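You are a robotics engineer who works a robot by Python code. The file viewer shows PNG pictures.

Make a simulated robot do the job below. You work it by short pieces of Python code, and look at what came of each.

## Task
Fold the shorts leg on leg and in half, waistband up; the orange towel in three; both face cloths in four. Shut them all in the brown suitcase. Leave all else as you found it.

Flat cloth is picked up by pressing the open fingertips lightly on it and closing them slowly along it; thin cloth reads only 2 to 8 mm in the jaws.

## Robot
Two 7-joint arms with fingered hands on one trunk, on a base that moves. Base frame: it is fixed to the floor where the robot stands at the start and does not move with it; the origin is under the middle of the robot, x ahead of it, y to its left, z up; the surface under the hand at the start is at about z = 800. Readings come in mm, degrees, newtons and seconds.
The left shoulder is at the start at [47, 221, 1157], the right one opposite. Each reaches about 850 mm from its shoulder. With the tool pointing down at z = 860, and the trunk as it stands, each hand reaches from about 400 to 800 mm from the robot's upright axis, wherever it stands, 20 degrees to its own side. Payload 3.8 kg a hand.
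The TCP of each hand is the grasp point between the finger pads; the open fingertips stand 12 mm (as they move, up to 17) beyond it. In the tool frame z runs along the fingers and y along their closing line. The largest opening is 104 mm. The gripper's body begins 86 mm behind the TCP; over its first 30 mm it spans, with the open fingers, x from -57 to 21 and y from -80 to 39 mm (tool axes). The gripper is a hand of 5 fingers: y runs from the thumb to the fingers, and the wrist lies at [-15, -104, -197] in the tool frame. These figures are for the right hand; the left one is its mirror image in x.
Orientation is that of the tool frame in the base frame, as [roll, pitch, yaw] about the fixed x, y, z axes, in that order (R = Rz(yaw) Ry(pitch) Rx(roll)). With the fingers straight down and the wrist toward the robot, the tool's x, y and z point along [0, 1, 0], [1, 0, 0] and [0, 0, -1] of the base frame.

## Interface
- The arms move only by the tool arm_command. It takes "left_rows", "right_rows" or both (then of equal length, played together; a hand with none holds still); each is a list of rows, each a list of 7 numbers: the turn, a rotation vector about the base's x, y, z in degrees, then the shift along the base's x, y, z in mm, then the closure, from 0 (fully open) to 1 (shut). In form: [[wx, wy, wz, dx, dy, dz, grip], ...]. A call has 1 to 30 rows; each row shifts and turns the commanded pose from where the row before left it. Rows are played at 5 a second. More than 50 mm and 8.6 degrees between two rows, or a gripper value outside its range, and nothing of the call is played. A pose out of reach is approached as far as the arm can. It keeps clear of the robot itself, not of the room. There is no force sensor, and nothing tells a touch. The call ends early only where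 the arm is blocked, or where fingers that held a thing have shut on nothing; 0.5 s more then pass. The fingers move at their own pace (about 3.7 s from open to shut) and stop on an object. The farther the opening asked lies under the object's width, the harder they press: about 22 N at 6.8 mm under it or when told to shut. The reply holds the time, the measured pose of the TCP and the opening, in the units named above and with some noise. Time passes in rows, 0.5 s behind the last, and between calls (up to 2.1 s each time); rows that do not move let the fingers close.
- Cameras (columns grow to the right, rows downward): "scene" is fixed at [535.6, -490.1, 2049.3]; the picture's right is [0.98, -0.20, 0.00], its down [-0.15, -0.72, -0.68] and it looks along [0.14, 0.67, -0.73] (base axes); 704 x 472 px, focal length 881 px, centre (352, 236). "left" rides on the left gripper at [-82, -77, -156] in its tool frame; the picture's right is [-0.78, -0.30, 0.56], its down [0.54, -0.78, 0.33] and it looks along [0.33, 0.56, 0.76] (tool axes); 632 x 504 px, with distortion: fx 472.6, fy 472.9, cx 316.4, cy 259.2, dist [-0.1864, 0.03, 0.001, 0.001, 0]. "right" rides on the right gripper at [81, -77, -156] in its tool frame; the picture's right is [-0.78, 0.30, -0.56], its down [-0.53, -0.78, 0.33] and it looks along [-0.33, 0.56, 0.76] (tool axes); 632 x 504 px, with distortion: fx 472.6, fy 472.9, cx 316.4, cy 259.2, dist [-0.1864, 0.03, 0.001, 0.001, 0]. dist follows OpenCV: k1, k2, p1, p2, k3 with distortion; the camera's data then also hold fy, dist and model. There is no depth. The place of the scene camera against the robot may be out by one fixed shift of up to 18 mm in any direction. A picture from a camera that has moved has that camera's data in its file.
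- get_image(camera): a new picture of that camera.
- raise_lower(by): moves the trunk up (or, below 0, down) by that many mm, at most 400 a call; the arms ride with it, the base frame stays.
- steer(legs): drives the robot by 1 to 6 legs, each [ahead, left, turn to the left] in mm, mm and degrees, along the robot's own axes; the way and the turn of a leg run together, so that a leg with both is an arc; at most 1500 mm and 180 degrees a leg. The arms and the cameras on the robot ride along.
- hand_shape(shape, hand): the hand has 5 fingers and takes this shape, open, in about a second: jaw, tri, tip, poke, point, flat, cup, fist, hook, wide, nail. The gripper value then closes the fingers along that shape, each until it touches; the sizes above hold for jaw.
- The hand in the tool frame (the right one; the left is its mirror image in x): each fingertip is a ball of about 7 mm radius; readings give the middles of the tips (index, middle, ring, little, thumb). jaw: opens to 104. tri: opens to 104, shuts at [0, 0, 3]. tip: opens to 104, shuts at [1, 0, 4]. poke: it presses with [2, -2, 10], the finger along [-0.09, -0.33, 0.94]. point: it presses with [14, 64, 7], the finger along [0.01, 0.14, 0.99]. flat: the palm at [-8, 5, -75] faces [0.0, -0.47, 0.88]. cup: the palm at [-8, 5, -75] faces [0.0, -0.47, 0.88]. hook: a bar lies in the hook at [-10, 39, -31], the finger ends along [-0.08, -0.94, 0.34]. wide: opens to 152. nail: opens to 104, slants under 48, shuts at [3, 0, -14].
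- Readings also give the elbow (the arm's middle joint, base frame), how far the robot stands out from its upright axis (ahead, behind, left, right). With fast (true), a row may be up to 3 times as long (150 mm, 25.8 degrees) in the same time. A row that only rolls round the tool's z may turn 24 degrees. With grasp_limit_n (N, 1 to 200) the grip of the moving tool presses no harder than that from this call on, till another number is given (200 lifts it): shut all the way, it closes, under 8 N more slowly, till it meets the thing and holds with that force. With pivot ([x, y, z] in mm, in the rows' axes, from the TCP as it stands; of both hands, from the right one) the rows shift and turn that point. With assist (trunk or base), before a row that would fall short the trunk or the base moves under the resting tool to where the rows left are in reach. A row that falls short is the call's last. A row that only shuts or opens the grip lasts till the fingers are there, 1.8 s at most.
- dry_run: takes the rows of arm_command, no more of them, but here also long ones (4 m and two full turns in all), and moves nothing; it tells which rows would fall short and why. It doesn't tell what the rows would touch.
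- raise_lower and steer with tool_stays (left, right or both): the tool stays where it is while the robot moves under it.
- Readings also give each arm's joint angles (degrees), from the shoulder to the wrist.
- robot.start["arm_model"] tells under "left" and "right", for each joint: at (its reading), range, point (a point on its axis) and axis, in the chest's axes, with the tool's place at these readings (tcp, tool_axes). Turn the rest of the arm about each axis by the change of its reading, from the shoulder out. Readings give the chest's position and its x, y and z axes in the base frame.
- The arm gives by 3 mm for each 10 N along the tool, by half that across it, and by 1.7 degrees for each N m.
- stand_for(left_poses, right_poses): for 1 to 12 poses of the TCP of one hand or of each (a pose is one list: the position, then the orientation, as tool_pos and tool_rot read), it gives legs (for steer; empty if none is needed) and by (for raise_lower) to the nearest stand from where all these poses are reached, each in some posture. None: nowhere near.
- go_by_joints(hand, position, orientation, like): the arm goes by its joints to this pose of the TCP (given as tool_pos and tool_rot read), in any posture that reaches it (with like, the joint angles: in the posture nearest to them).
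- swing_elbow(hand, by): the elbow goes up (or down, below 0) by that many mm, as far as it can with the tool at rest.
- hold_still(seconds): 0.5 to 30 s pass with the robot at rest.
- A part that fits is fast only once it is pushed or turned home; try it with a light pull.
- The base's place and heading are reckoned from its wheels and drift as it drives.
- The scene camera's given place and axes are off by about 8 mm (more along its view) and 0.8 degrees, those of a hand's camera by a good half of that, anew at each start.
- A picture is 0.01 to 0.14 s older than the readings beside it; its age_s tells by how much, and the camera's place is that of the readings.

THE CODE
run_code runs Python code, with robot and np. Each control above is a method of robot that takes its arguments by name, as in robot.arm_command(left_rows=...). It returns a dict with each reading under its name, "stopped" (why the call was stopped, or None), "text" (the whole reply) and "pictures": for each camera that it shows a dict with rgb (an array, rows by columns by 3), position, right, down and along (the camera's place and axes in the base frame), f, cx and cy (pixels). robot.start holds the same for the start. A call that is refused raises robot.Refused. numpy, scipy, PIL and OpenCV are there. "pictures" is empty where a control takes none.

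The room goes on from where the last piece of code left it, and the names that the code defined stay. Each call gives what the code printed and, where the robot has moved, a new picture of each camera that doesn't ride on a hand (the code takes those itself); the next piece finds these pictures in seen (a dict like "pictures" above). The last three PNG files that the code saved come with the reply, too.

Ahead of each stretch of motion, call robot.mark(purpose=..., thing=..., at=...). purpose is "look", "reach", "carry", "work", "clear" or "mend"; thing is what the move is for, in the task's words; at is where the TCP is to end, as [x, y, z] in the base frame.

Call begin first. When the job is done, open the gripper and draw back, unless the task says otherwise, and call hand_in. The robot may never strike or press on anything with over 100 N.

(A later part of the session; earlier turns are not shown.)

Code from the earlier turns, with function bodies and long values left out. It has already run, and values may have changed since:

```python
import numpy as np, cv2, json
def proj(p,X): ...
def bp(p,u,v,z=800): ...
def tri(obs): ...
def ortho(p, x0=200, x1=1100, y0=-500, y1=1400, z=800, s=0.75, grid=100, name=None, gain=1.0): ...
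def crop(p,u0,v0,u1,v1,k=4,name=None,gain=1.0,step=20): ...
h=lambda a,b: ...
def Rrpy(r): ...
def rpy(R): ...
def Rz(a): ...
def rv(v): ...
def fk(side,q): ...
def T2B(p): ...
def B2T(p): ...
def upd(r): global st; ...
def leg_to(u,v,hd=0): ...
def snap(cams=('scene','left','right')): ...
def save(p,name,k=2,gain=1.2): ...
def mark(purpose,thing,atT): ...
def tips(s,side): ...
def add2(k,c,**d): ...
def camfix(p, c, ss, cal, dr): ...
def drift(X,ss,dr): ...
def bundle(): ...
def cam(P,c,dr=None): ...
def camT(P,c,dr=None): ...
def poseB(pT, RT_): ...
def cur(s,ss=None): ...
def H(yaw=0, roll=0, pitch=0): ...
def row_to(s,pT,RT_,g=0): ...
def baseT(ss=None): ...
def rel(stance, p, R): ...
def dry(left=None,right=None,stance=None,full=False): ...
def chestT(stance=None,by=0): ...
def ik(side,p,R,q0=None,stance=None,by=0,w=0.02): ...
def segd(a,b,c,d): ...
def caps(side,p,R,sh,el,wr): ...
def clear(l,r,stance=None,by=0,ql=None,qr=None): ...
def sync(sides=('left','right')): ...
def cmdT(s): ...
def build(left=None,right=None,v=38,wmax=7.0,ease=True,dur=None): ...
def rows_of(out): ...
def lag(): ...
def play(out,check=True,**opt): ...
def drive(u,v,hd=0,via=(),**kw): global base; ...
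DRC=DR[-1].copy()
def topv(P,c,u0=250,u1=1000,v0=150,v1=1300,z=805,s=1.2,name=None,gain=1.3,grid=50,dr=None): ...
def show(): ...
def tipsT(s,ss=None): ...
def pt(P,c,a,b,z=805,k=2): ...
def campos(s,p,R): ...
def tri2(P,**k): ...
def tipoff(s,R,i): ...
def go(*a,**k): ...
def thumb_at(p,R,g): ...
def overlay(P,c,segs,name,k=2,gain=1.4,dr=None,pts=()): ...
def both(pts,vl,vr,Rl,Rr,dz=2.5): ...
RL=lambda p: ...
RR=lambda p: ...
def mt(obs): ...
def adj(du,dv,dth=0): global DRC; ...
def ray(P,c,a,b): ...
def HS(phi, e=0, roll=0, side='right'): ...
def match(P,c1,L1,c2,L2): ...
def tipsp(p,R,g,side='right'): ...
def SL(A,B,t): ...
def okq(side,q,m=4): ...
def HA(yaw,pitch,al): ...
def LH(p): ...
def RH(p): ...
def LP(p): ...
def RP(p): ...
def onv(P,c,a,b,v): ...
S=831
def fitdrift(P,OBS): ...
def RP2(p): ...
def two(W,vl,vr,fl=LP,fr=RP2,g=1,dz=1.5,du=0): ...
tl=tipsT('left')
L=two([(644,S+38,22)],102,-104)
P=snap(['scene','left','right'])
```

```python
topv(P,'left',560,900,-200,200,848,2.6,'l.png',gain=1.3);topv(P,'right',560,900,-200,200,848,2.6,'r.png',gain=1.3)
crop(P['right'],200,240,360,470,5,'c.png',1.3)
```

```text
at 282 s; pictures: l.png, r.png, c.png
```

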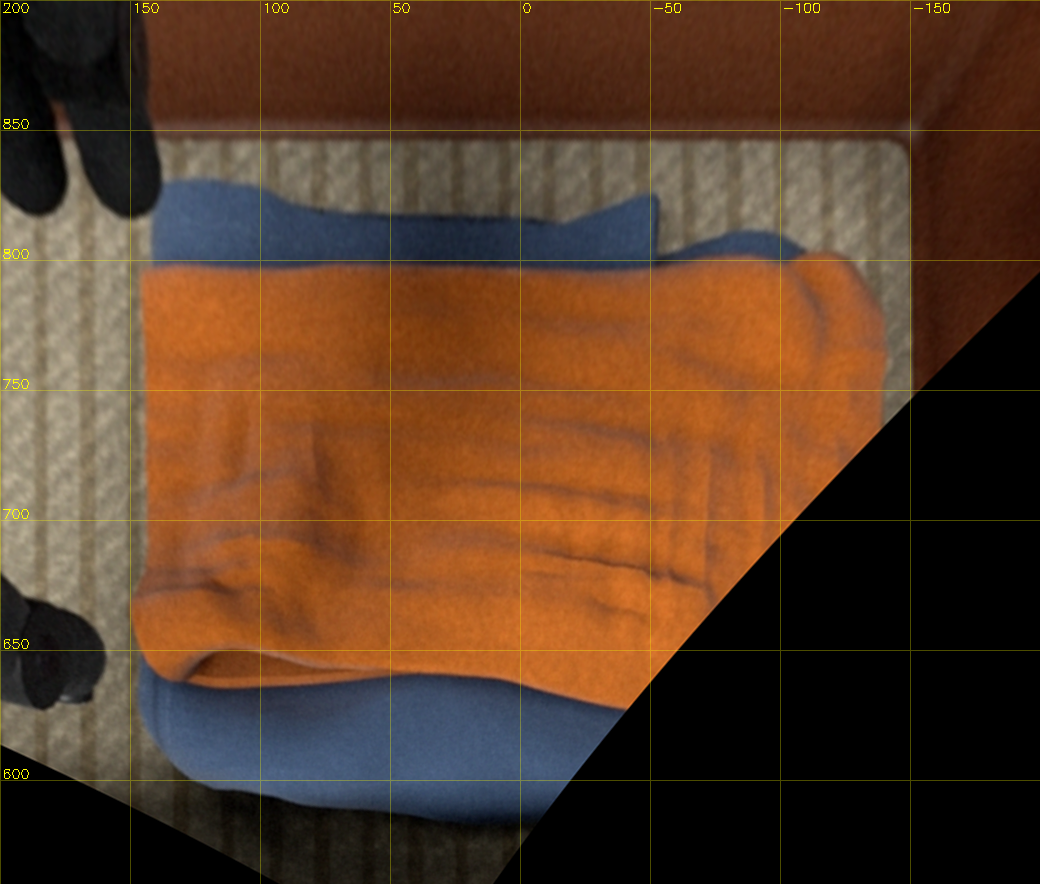

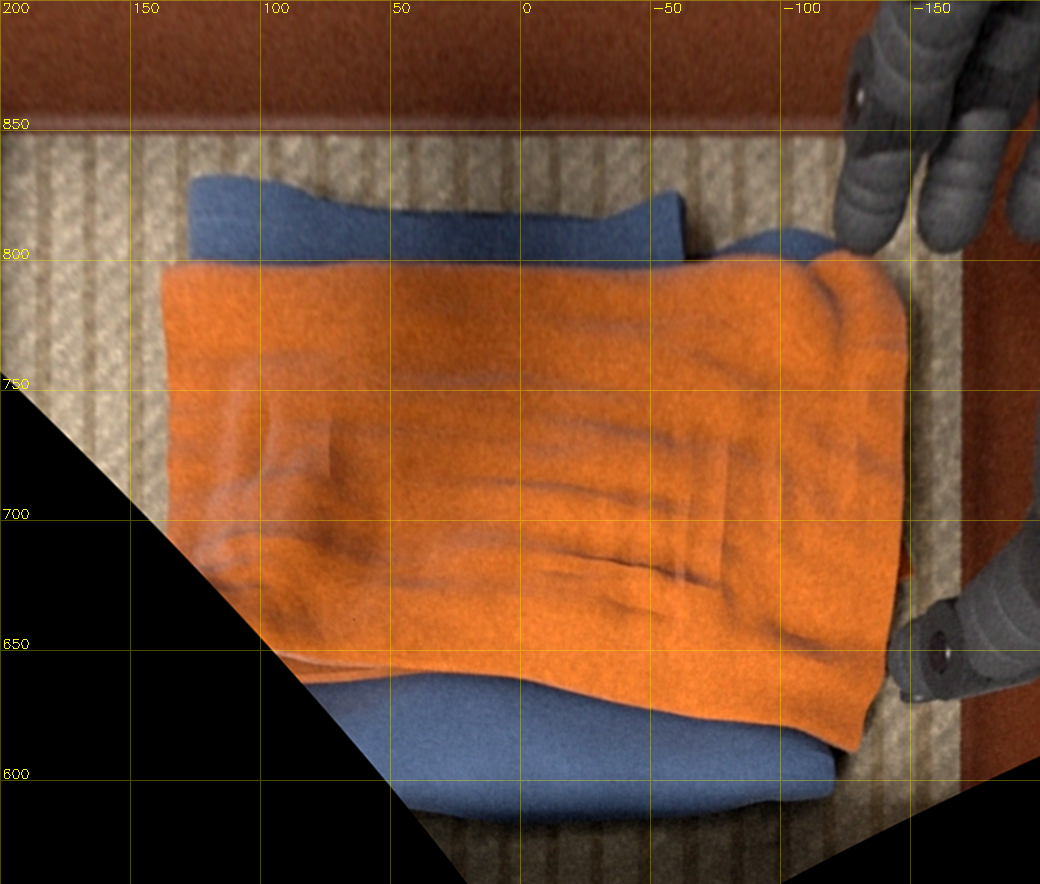

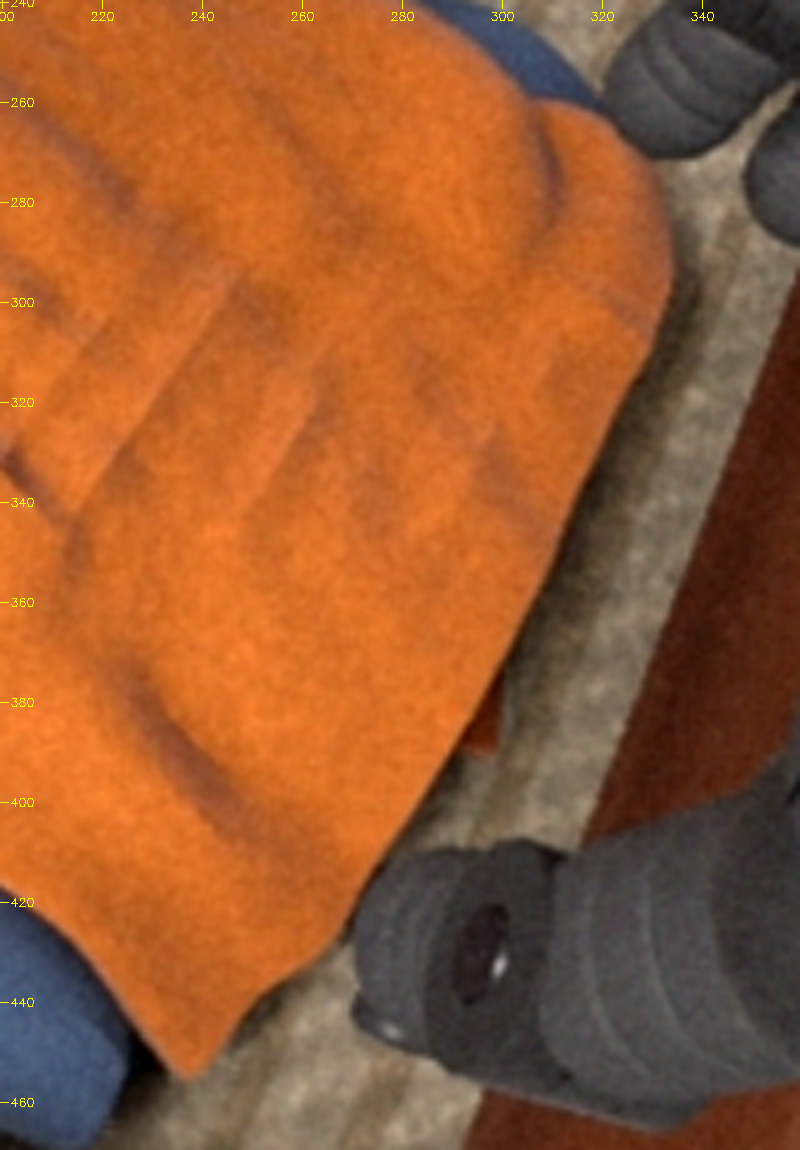

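```python
topv(P,'scene',280,900,880,1320,803,2,'t.png',gain=1.3)
G1=[([457,1180,880],[457,990,880],2),([457,1180,813],[457,990,816],3),([500,1130,1000],[500,940,1000],15)]
def seqs(G,fl=LP,fr=RP2): return dict(left=[(a,fl(p),0.4) for a,b,p in G],right=[(b,fr(p),0.4) for a,b,p in G])
for stn in [(10,950,0),(5,950,10),(10,1000,0),(0,1000,8)]:
    print(stn,dry(**seqs(G1),stance=stn)[:260])
    clear((G1[1][0],LP(3)),(G1[1][1],RP2(3)),stance=stn)
```

```text
(10, 950, 0) every row is in reach
(10, 950, 0) gap 28 (6, 6) L err 0.0 [ 34.  71. -59. 120.  28. -45.  60.] el [ 117. 1438. 1102.] | R err 0.1 [  61.   28.  -89.  108. -162.   69.  -94.] el [ 271.  616. 1047.]
(5, 950, 10) every row is in reach
(5, 950, 10) gap 28 (6, 6) L err 0.0 [ 38.  54. -57. 111.  33. -51.  44.] el [  79. 1411. 1046.] | R err 0.1 [  65.   40.  -93.  115. -162.   70.  -84.] el [ 314.  613. 1074.]
(10, 1000, 0) every row is in reach
(10, 1000, 0) gap 28 (6, 6) L err 0.0 [ 33.  62. -57. 121.  24. -54.  61.] el [ 133. 1467. 1066.] | R err 0.1 [  58.   38.  -86.  113. -162.   66.  -97.] el [ 246.  623. 1050.]
(0, 1000, 8) every row is in reach
(0, 1000, 8) gap 28 (6, 6) L err 0.0 [ 38.  49. -58. 113.  27. -56.  50.] el [ 102. 1442. 1029.] | R err 0.1 [  62.   47.  -90.  118. -162.   66.  -89.] el [ 277.  620. 1078.]
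at 282 s; pictures: scene, t.png
```

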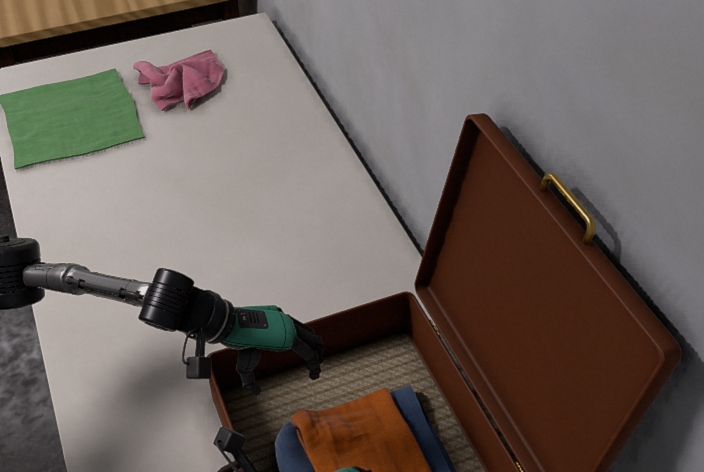

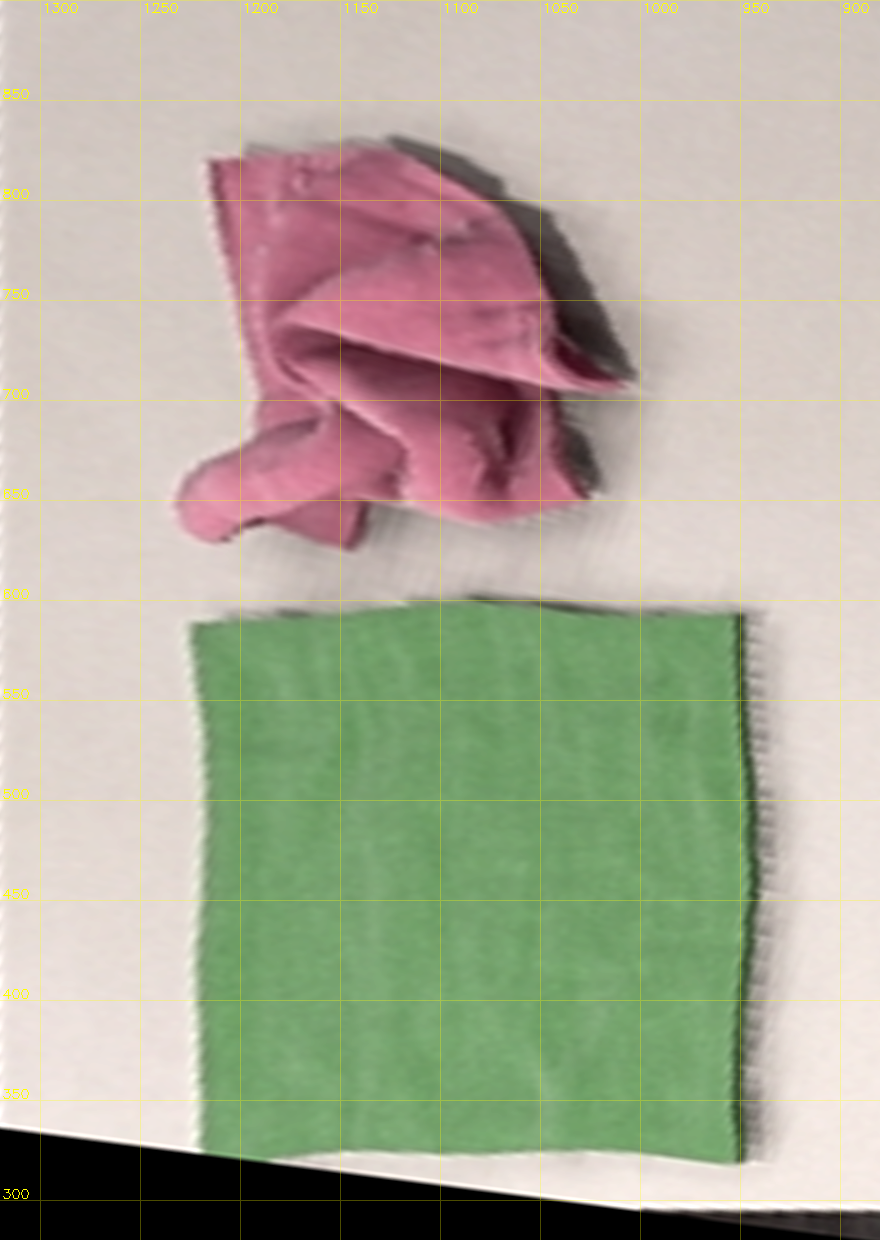

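```python
mark('reach','green face cloth',[457,1180,813])
r=drive(20,440,0);print(r['stopped'])
P=snap(['scene','left']);save(P['left'],'l.png',gain=1.4)
q=camT(P,'left');c=proj(q,np.array([720,138,845.]));print(c)
x0=int(np.clip(c[0]-110,0,412));y0=int(np.clip(c[1]-110,0,284));crop(P['left'],x0,y0,x0+220,y0+220,5,'c.png',1.6)
```

```text
legs [[-11.4, 386.2, -0.6]] base [ 1.89e+01  4.40e+02 -2.00e-01] t 284.8
None
[712.97052733  67.2786071 ]
at 285 s; pictures: scene, l.png, c.png
```

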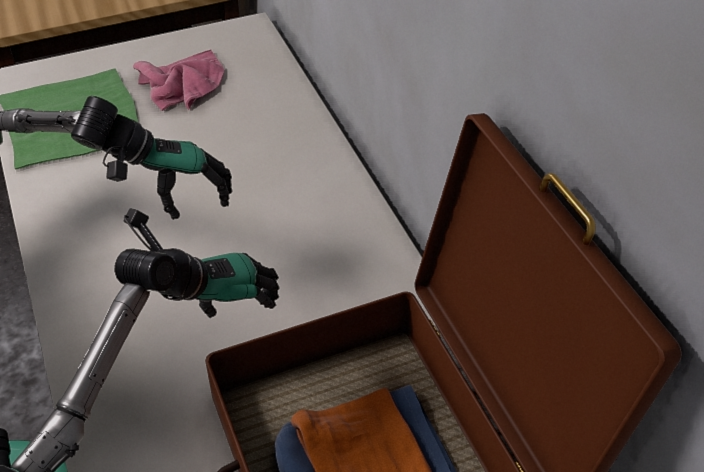

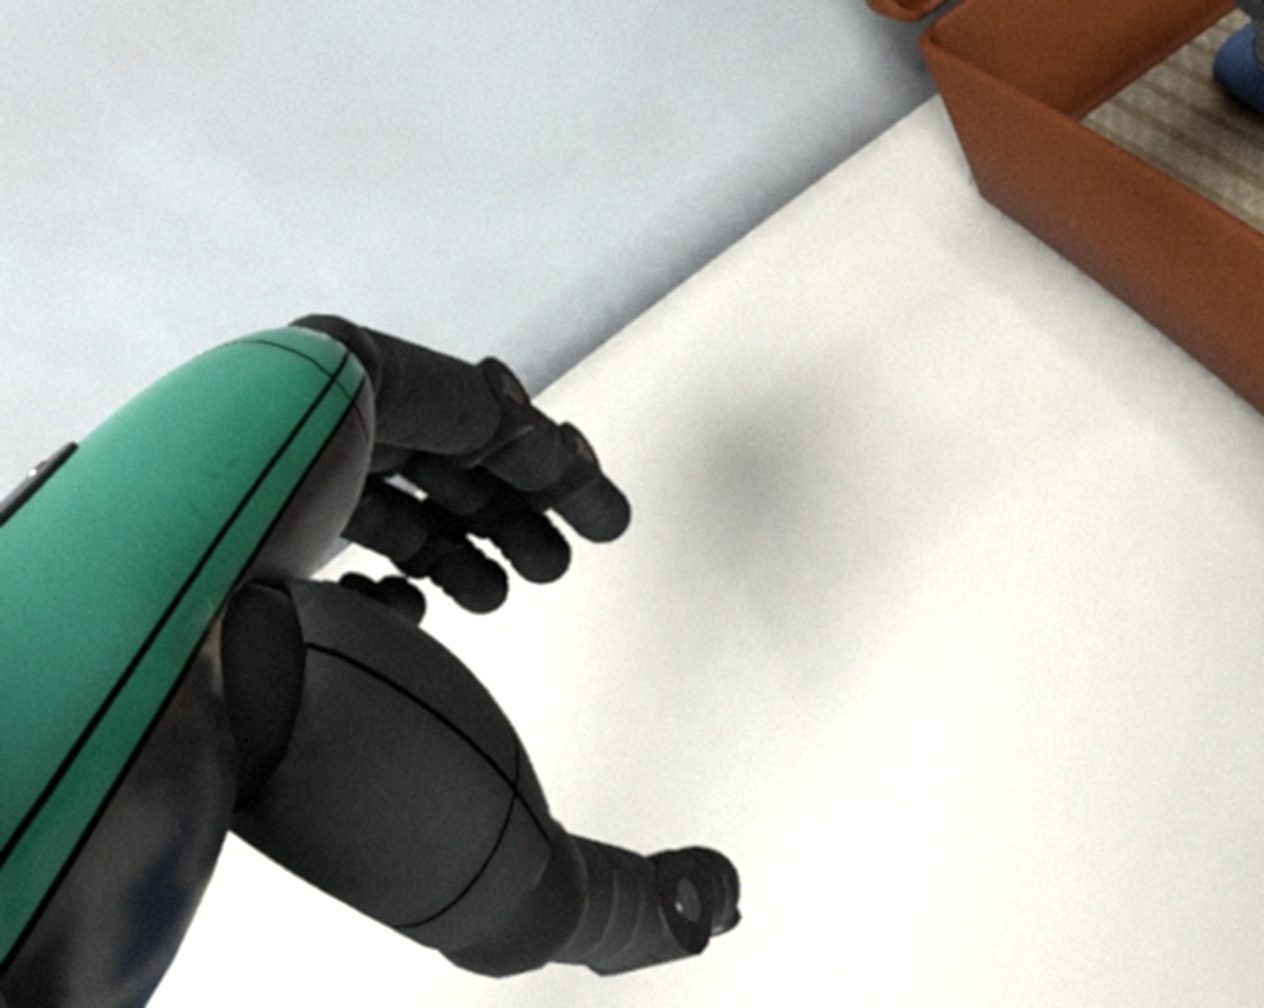

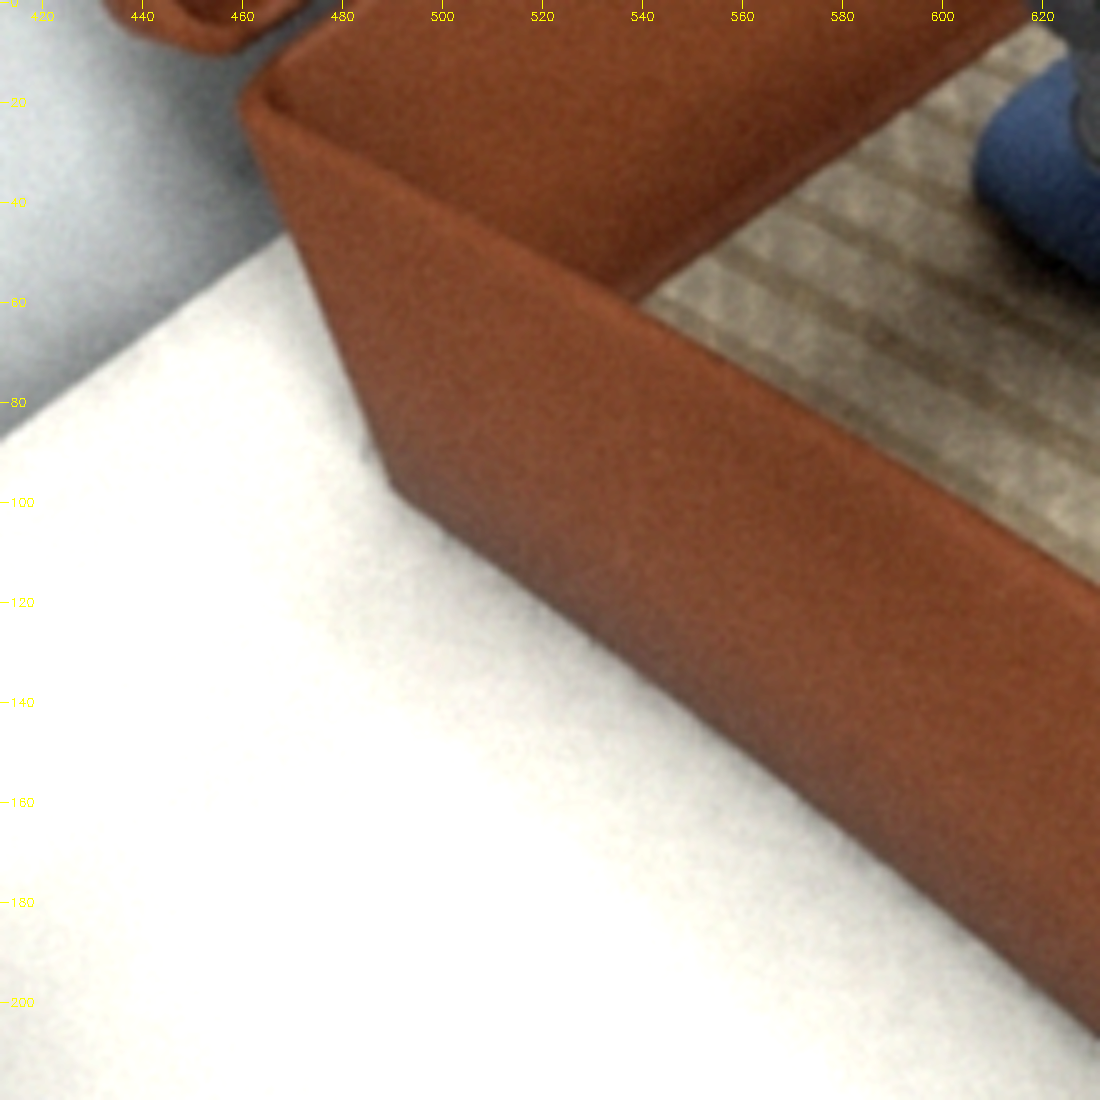

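```python
r=drive(10,970,5);print(r['stopped']);show()
P=snap(['scene','left','right'])
topv(P,'left',450,1010,880,1330,803,2,'l.png',gain=1.2);topv(P,'right',450,1010,880,1330,803,2,'r.png',gain=1.2)
overlay(P,'scene',[],'s.png',pts=list(tipsT('right'))+list(tipsT('left')));
```

```text
legs [[13.6, 530.1, 5.2]] base [  9.2 954.2   6.3] t 288.1
None
left T [ 584.9 1069.1 1010.4] rpyT [171.9   4.9  89. ] w 67.6 elbowT [ 239. 1322. 1068.] q [62, 28, -52, 101, 33, -80, 48]
right T [ 606.2  855.2 1010.1] rpyT [171.9  -9.  102.8] w 69.2 elbowT [ 271.  560. 1085.] q [58, 47, -45, 106, -133, 70, -138]
base [  9.2 954.2   6.3] chest z 1201.5 travel [-273.0, 183.0] t 288.1
at 288 s; pictures: scene, l.png, r.png, s.png
```

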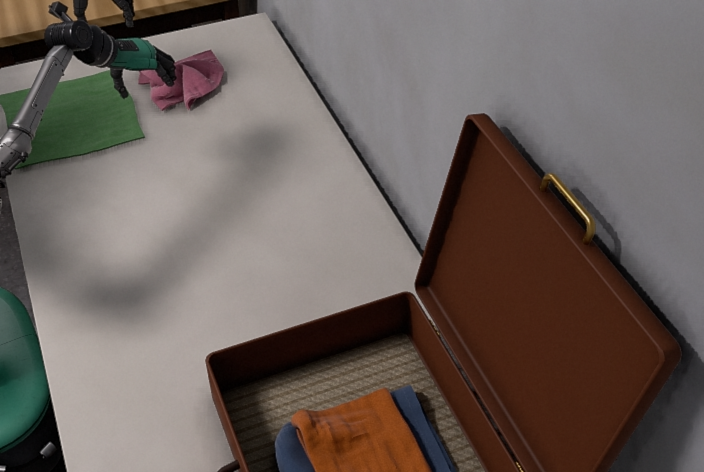

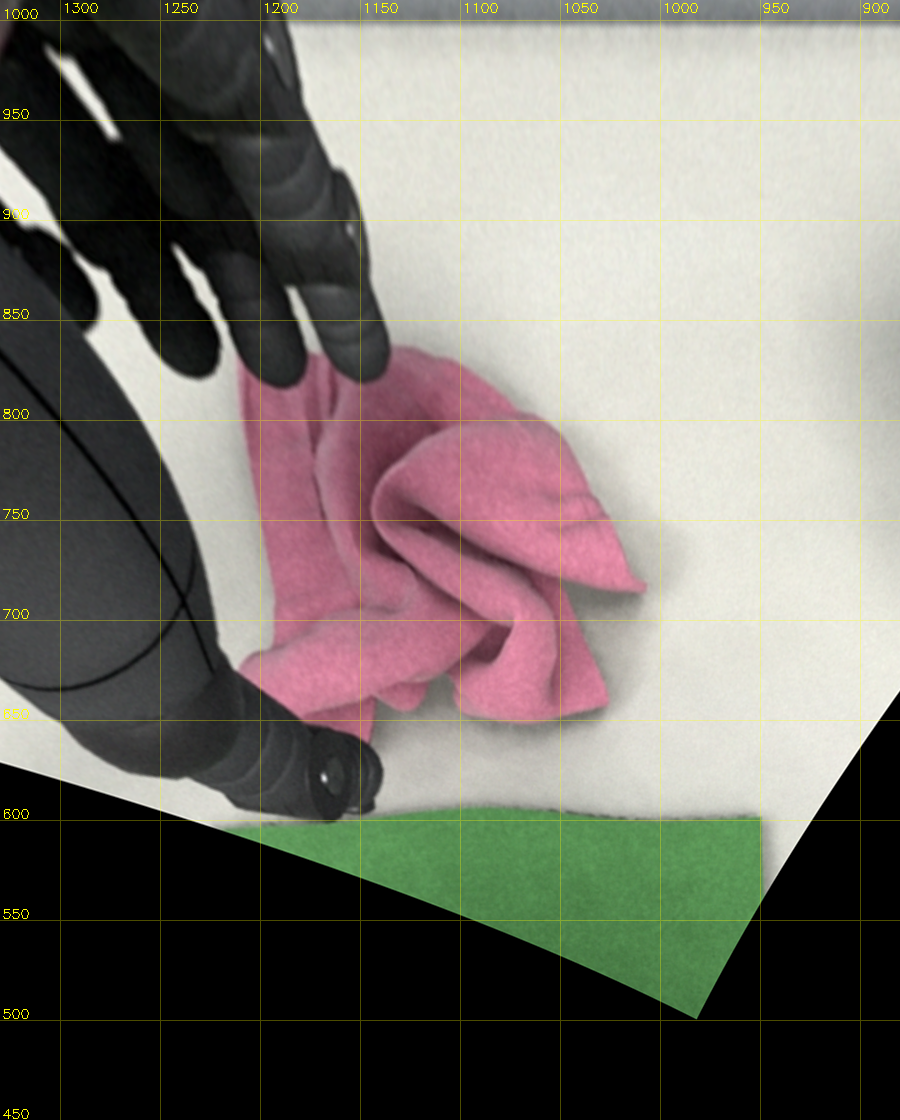

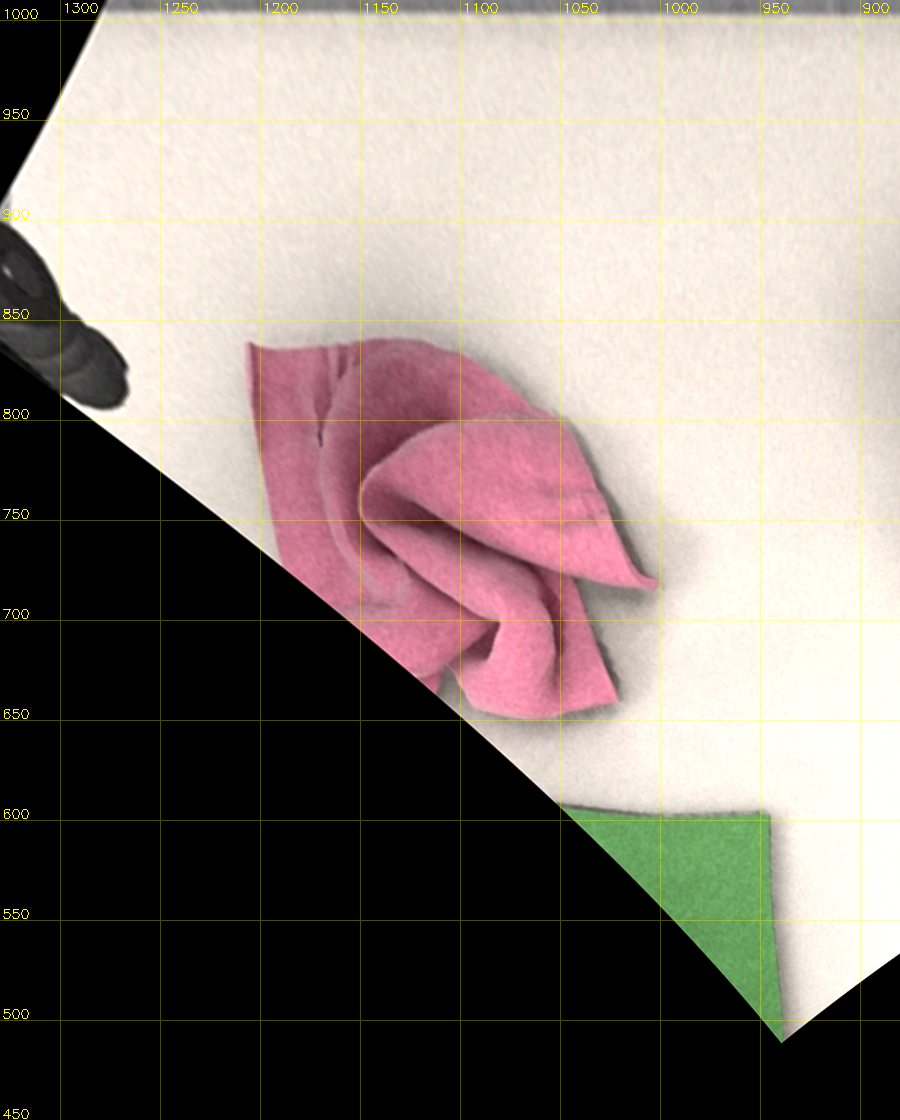

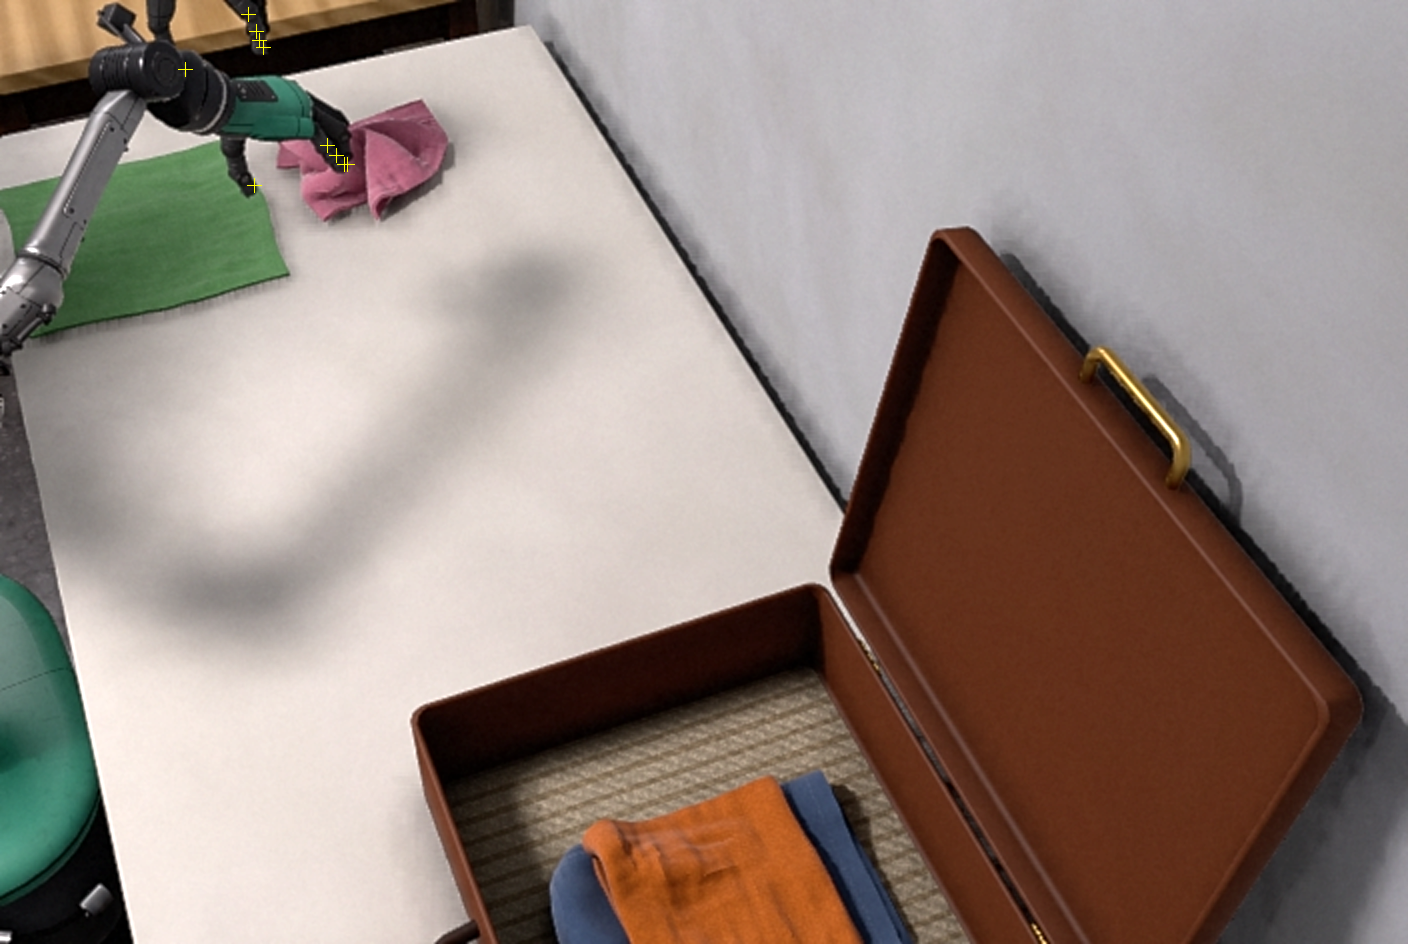

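```python
adj(-8,2);PK=P;DRK=DRC.copy()
def RP(p): return HA(6,p,6)
go(left=[([490,1160,900],LP(4),0.45),([458,1182,832],LP(2.5),0.45),([458,1182,812],LP(2.5),0.45)],right=[([495,965,903],RP(4),0.45),([459,988,835],RP(2.5),0.45),([459,988,815],RP(2.5),0.45)],v=[35,25,9])
print(tipsT('left').round(1),tipsT('right').round(1))
P=snap(['scene','left','right']);topv(P,'left',300,700,880,1300,803,2,'l.png',gain=1.2);topv(P,'right',300,700,880,1300,803,2,'r.png',gain=1.2)
```

```text
ok lag {'left': [0.2, 1.4, 3.5], 'right': [0.8, 2.3, 4.7]} w 56.6 57.8 t 291.0
[[ 493.5 1173.7  813.7]
 [ 494.8 1190.4  812.7]
 [ 496.7 1206.1  813.1]
 [ 496.9 1221.7  822.2]
 [ 422.5 1187.4  810.9]] [[ 495.  1000.5  818.3]
 [ 497.3  983.   817.1]
 [ 499.2  966.3  816.6]
 [ 498.3  953.3  827. ]
 [ 423.2  987.1  815.3]]
at 291 s; pictures: scene, l.png, r.png
```

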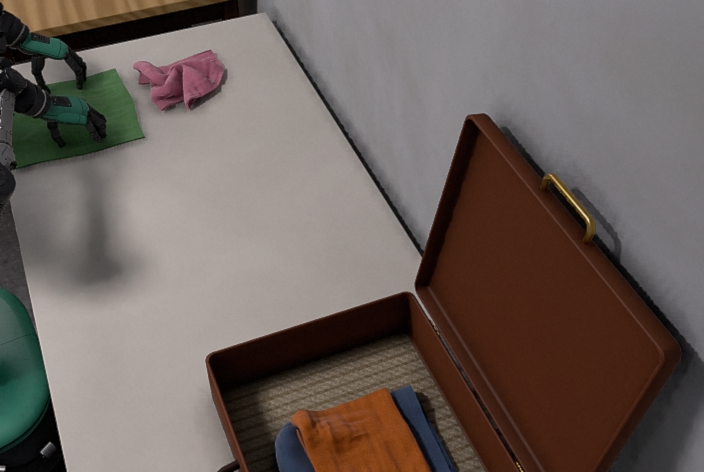

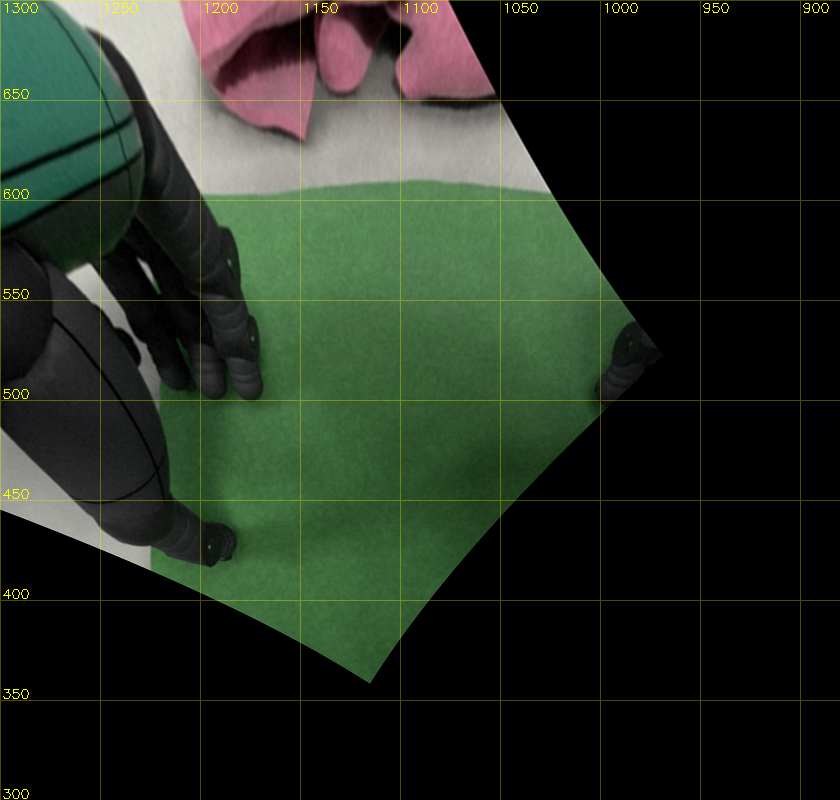

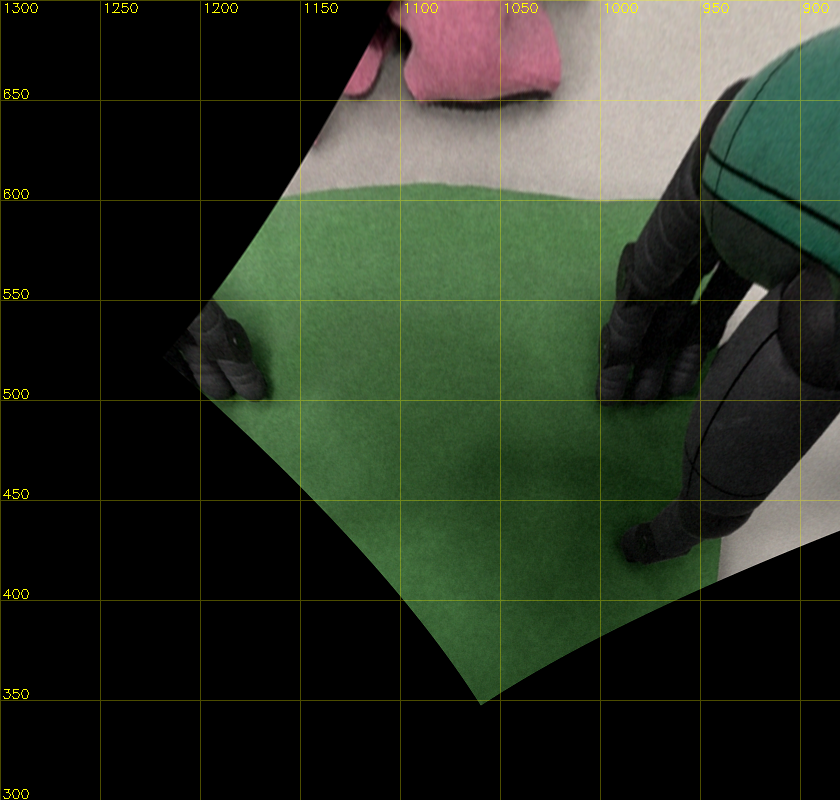

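```python
go(left=[([459,1182,812],LP(1.5),0.5),([459.5,1182,812],LP(3),1.0),(None,None,1.0)],right=[([459.5,988,816],RP(1.5),0.5),([460,988,816],RP(3),1.0),(None,None,1.0)],dur=[2,11,3],ease=False)
P=snap(['scene','left','right'])
save(P['left'],'l.png',gain=1.3);save(P['right'],'r.png',gain=1.2);topv(P,'scene',280,700,880,1300,803,2,'t.png');show()
```

```text
ok lag {'left': [0.7, 0.4, 2.8], 'right': [0.6, 2.9, 3.3]} w 12.2 11.8 t 294.9
left T [ 460.2 1182.4  814.8] rpyT [176.4   5.2  83.6] w 12.2 elbowT [  83. 1419. 1042.] q [31, 56, -50, 113, 32, -51, 44]
right T [460.6 990.9 819.3] rpyT [176.5  -6.1  96.3] w 11.8 elbowT [ 276.  624. 1039.] q [56, 34, -82, 111, -164, 74, -96]
base [  1.3 956.5   6.3] chest z 1202.5 travel [-273.0, 183.0] t 294.9
at 295 s; pictures: scene, l.png, r.png, t.png
```

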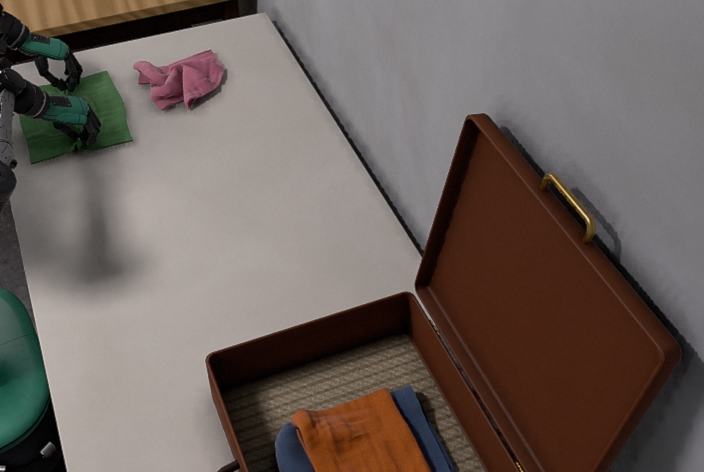

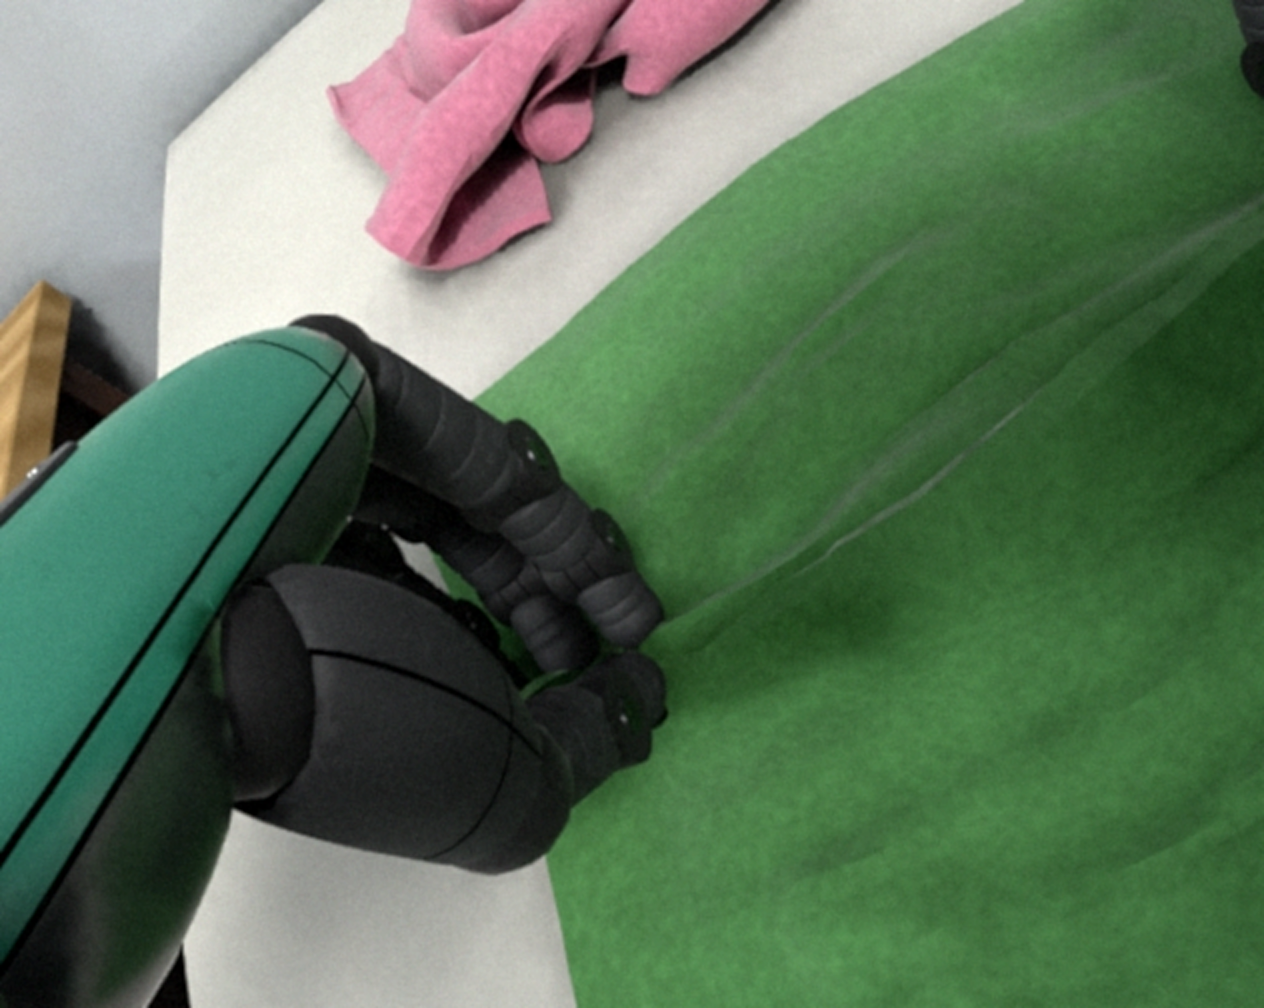

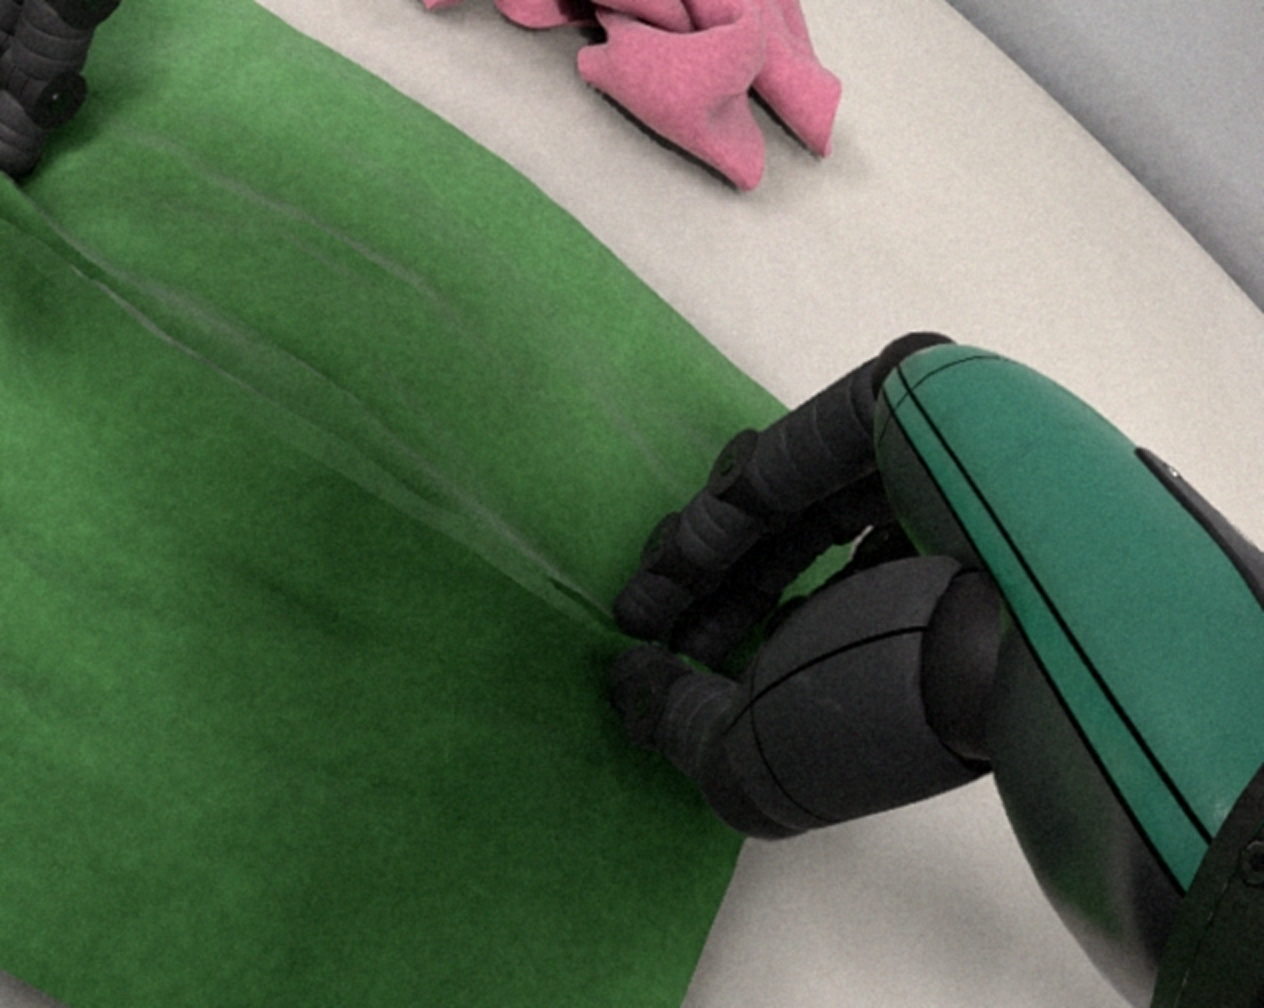

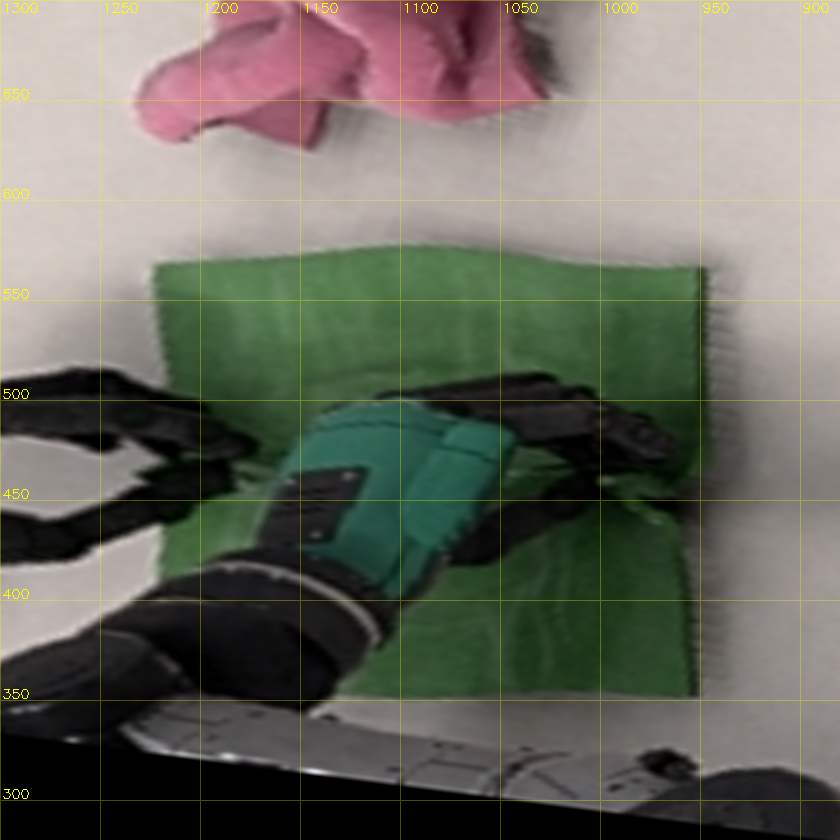

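```python
def pair(c,z,yaw,p,half=96.5,g=1,dz=3,al=(-5,6),sp=6):
    l=np.array([-np.sin(np.radians(yaw)),np.cos(np.radians(yaw))]);c=np.array(c,float)
    return ([*(c+half*l),z],HA(yaw-sp,p,al[0]),g),([*(c-half*l),z+dz],HA(yaw+sp,p,al[1]),g)
def pairs(lst): return dict(left=[a for a,b in lst],right=[b for a,b in lst])
d_=np.array([-0.866,0.5]);E_=np.array([505,825.])
UP=[pair((461,1085),840,0,4),pair((475,1075),930,-2,8),pair((560,930),975,-17,14,half=98),pair(E_-150*d_,958,-30,18,half=98)]
DOWN=[pair(E_-108*d_,925,-30,20,half=98),pair(E_-55*d_,877,-30,22,half=98),pair(E_,832,-30,24,half=98)]
print(dry(**pairs(UP+DOWN)))
mark('work','green face cloth',[554,910,832])
go(**pairs(UP[:2]),v=[12,25])
P=snap(['scene','left','right'])
save(P['left'],'l.png',gain=1.3);save(P['right'],'r.png',gain=1.2);crop(P['scene'],0,0,200,180,5,'c.png',1.5)
```

```text
right hand would fall short: row 6, 7 (row 6: joint 3, 5 at its end (1 is at the shoulder); short by 54.0 mm and 2.0 degrees; another posture of the arm reaches the last pose; with assist the robot looks for a place from which the rows are in reach)
ok lag {'left': [0.1, 1.6, -0.7], 'right': [0.2, 1.3, 0.2]} w 8.0 6.5 t 297.0
at 297 s; pictures: scene, l.png, r.png, c.png
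```

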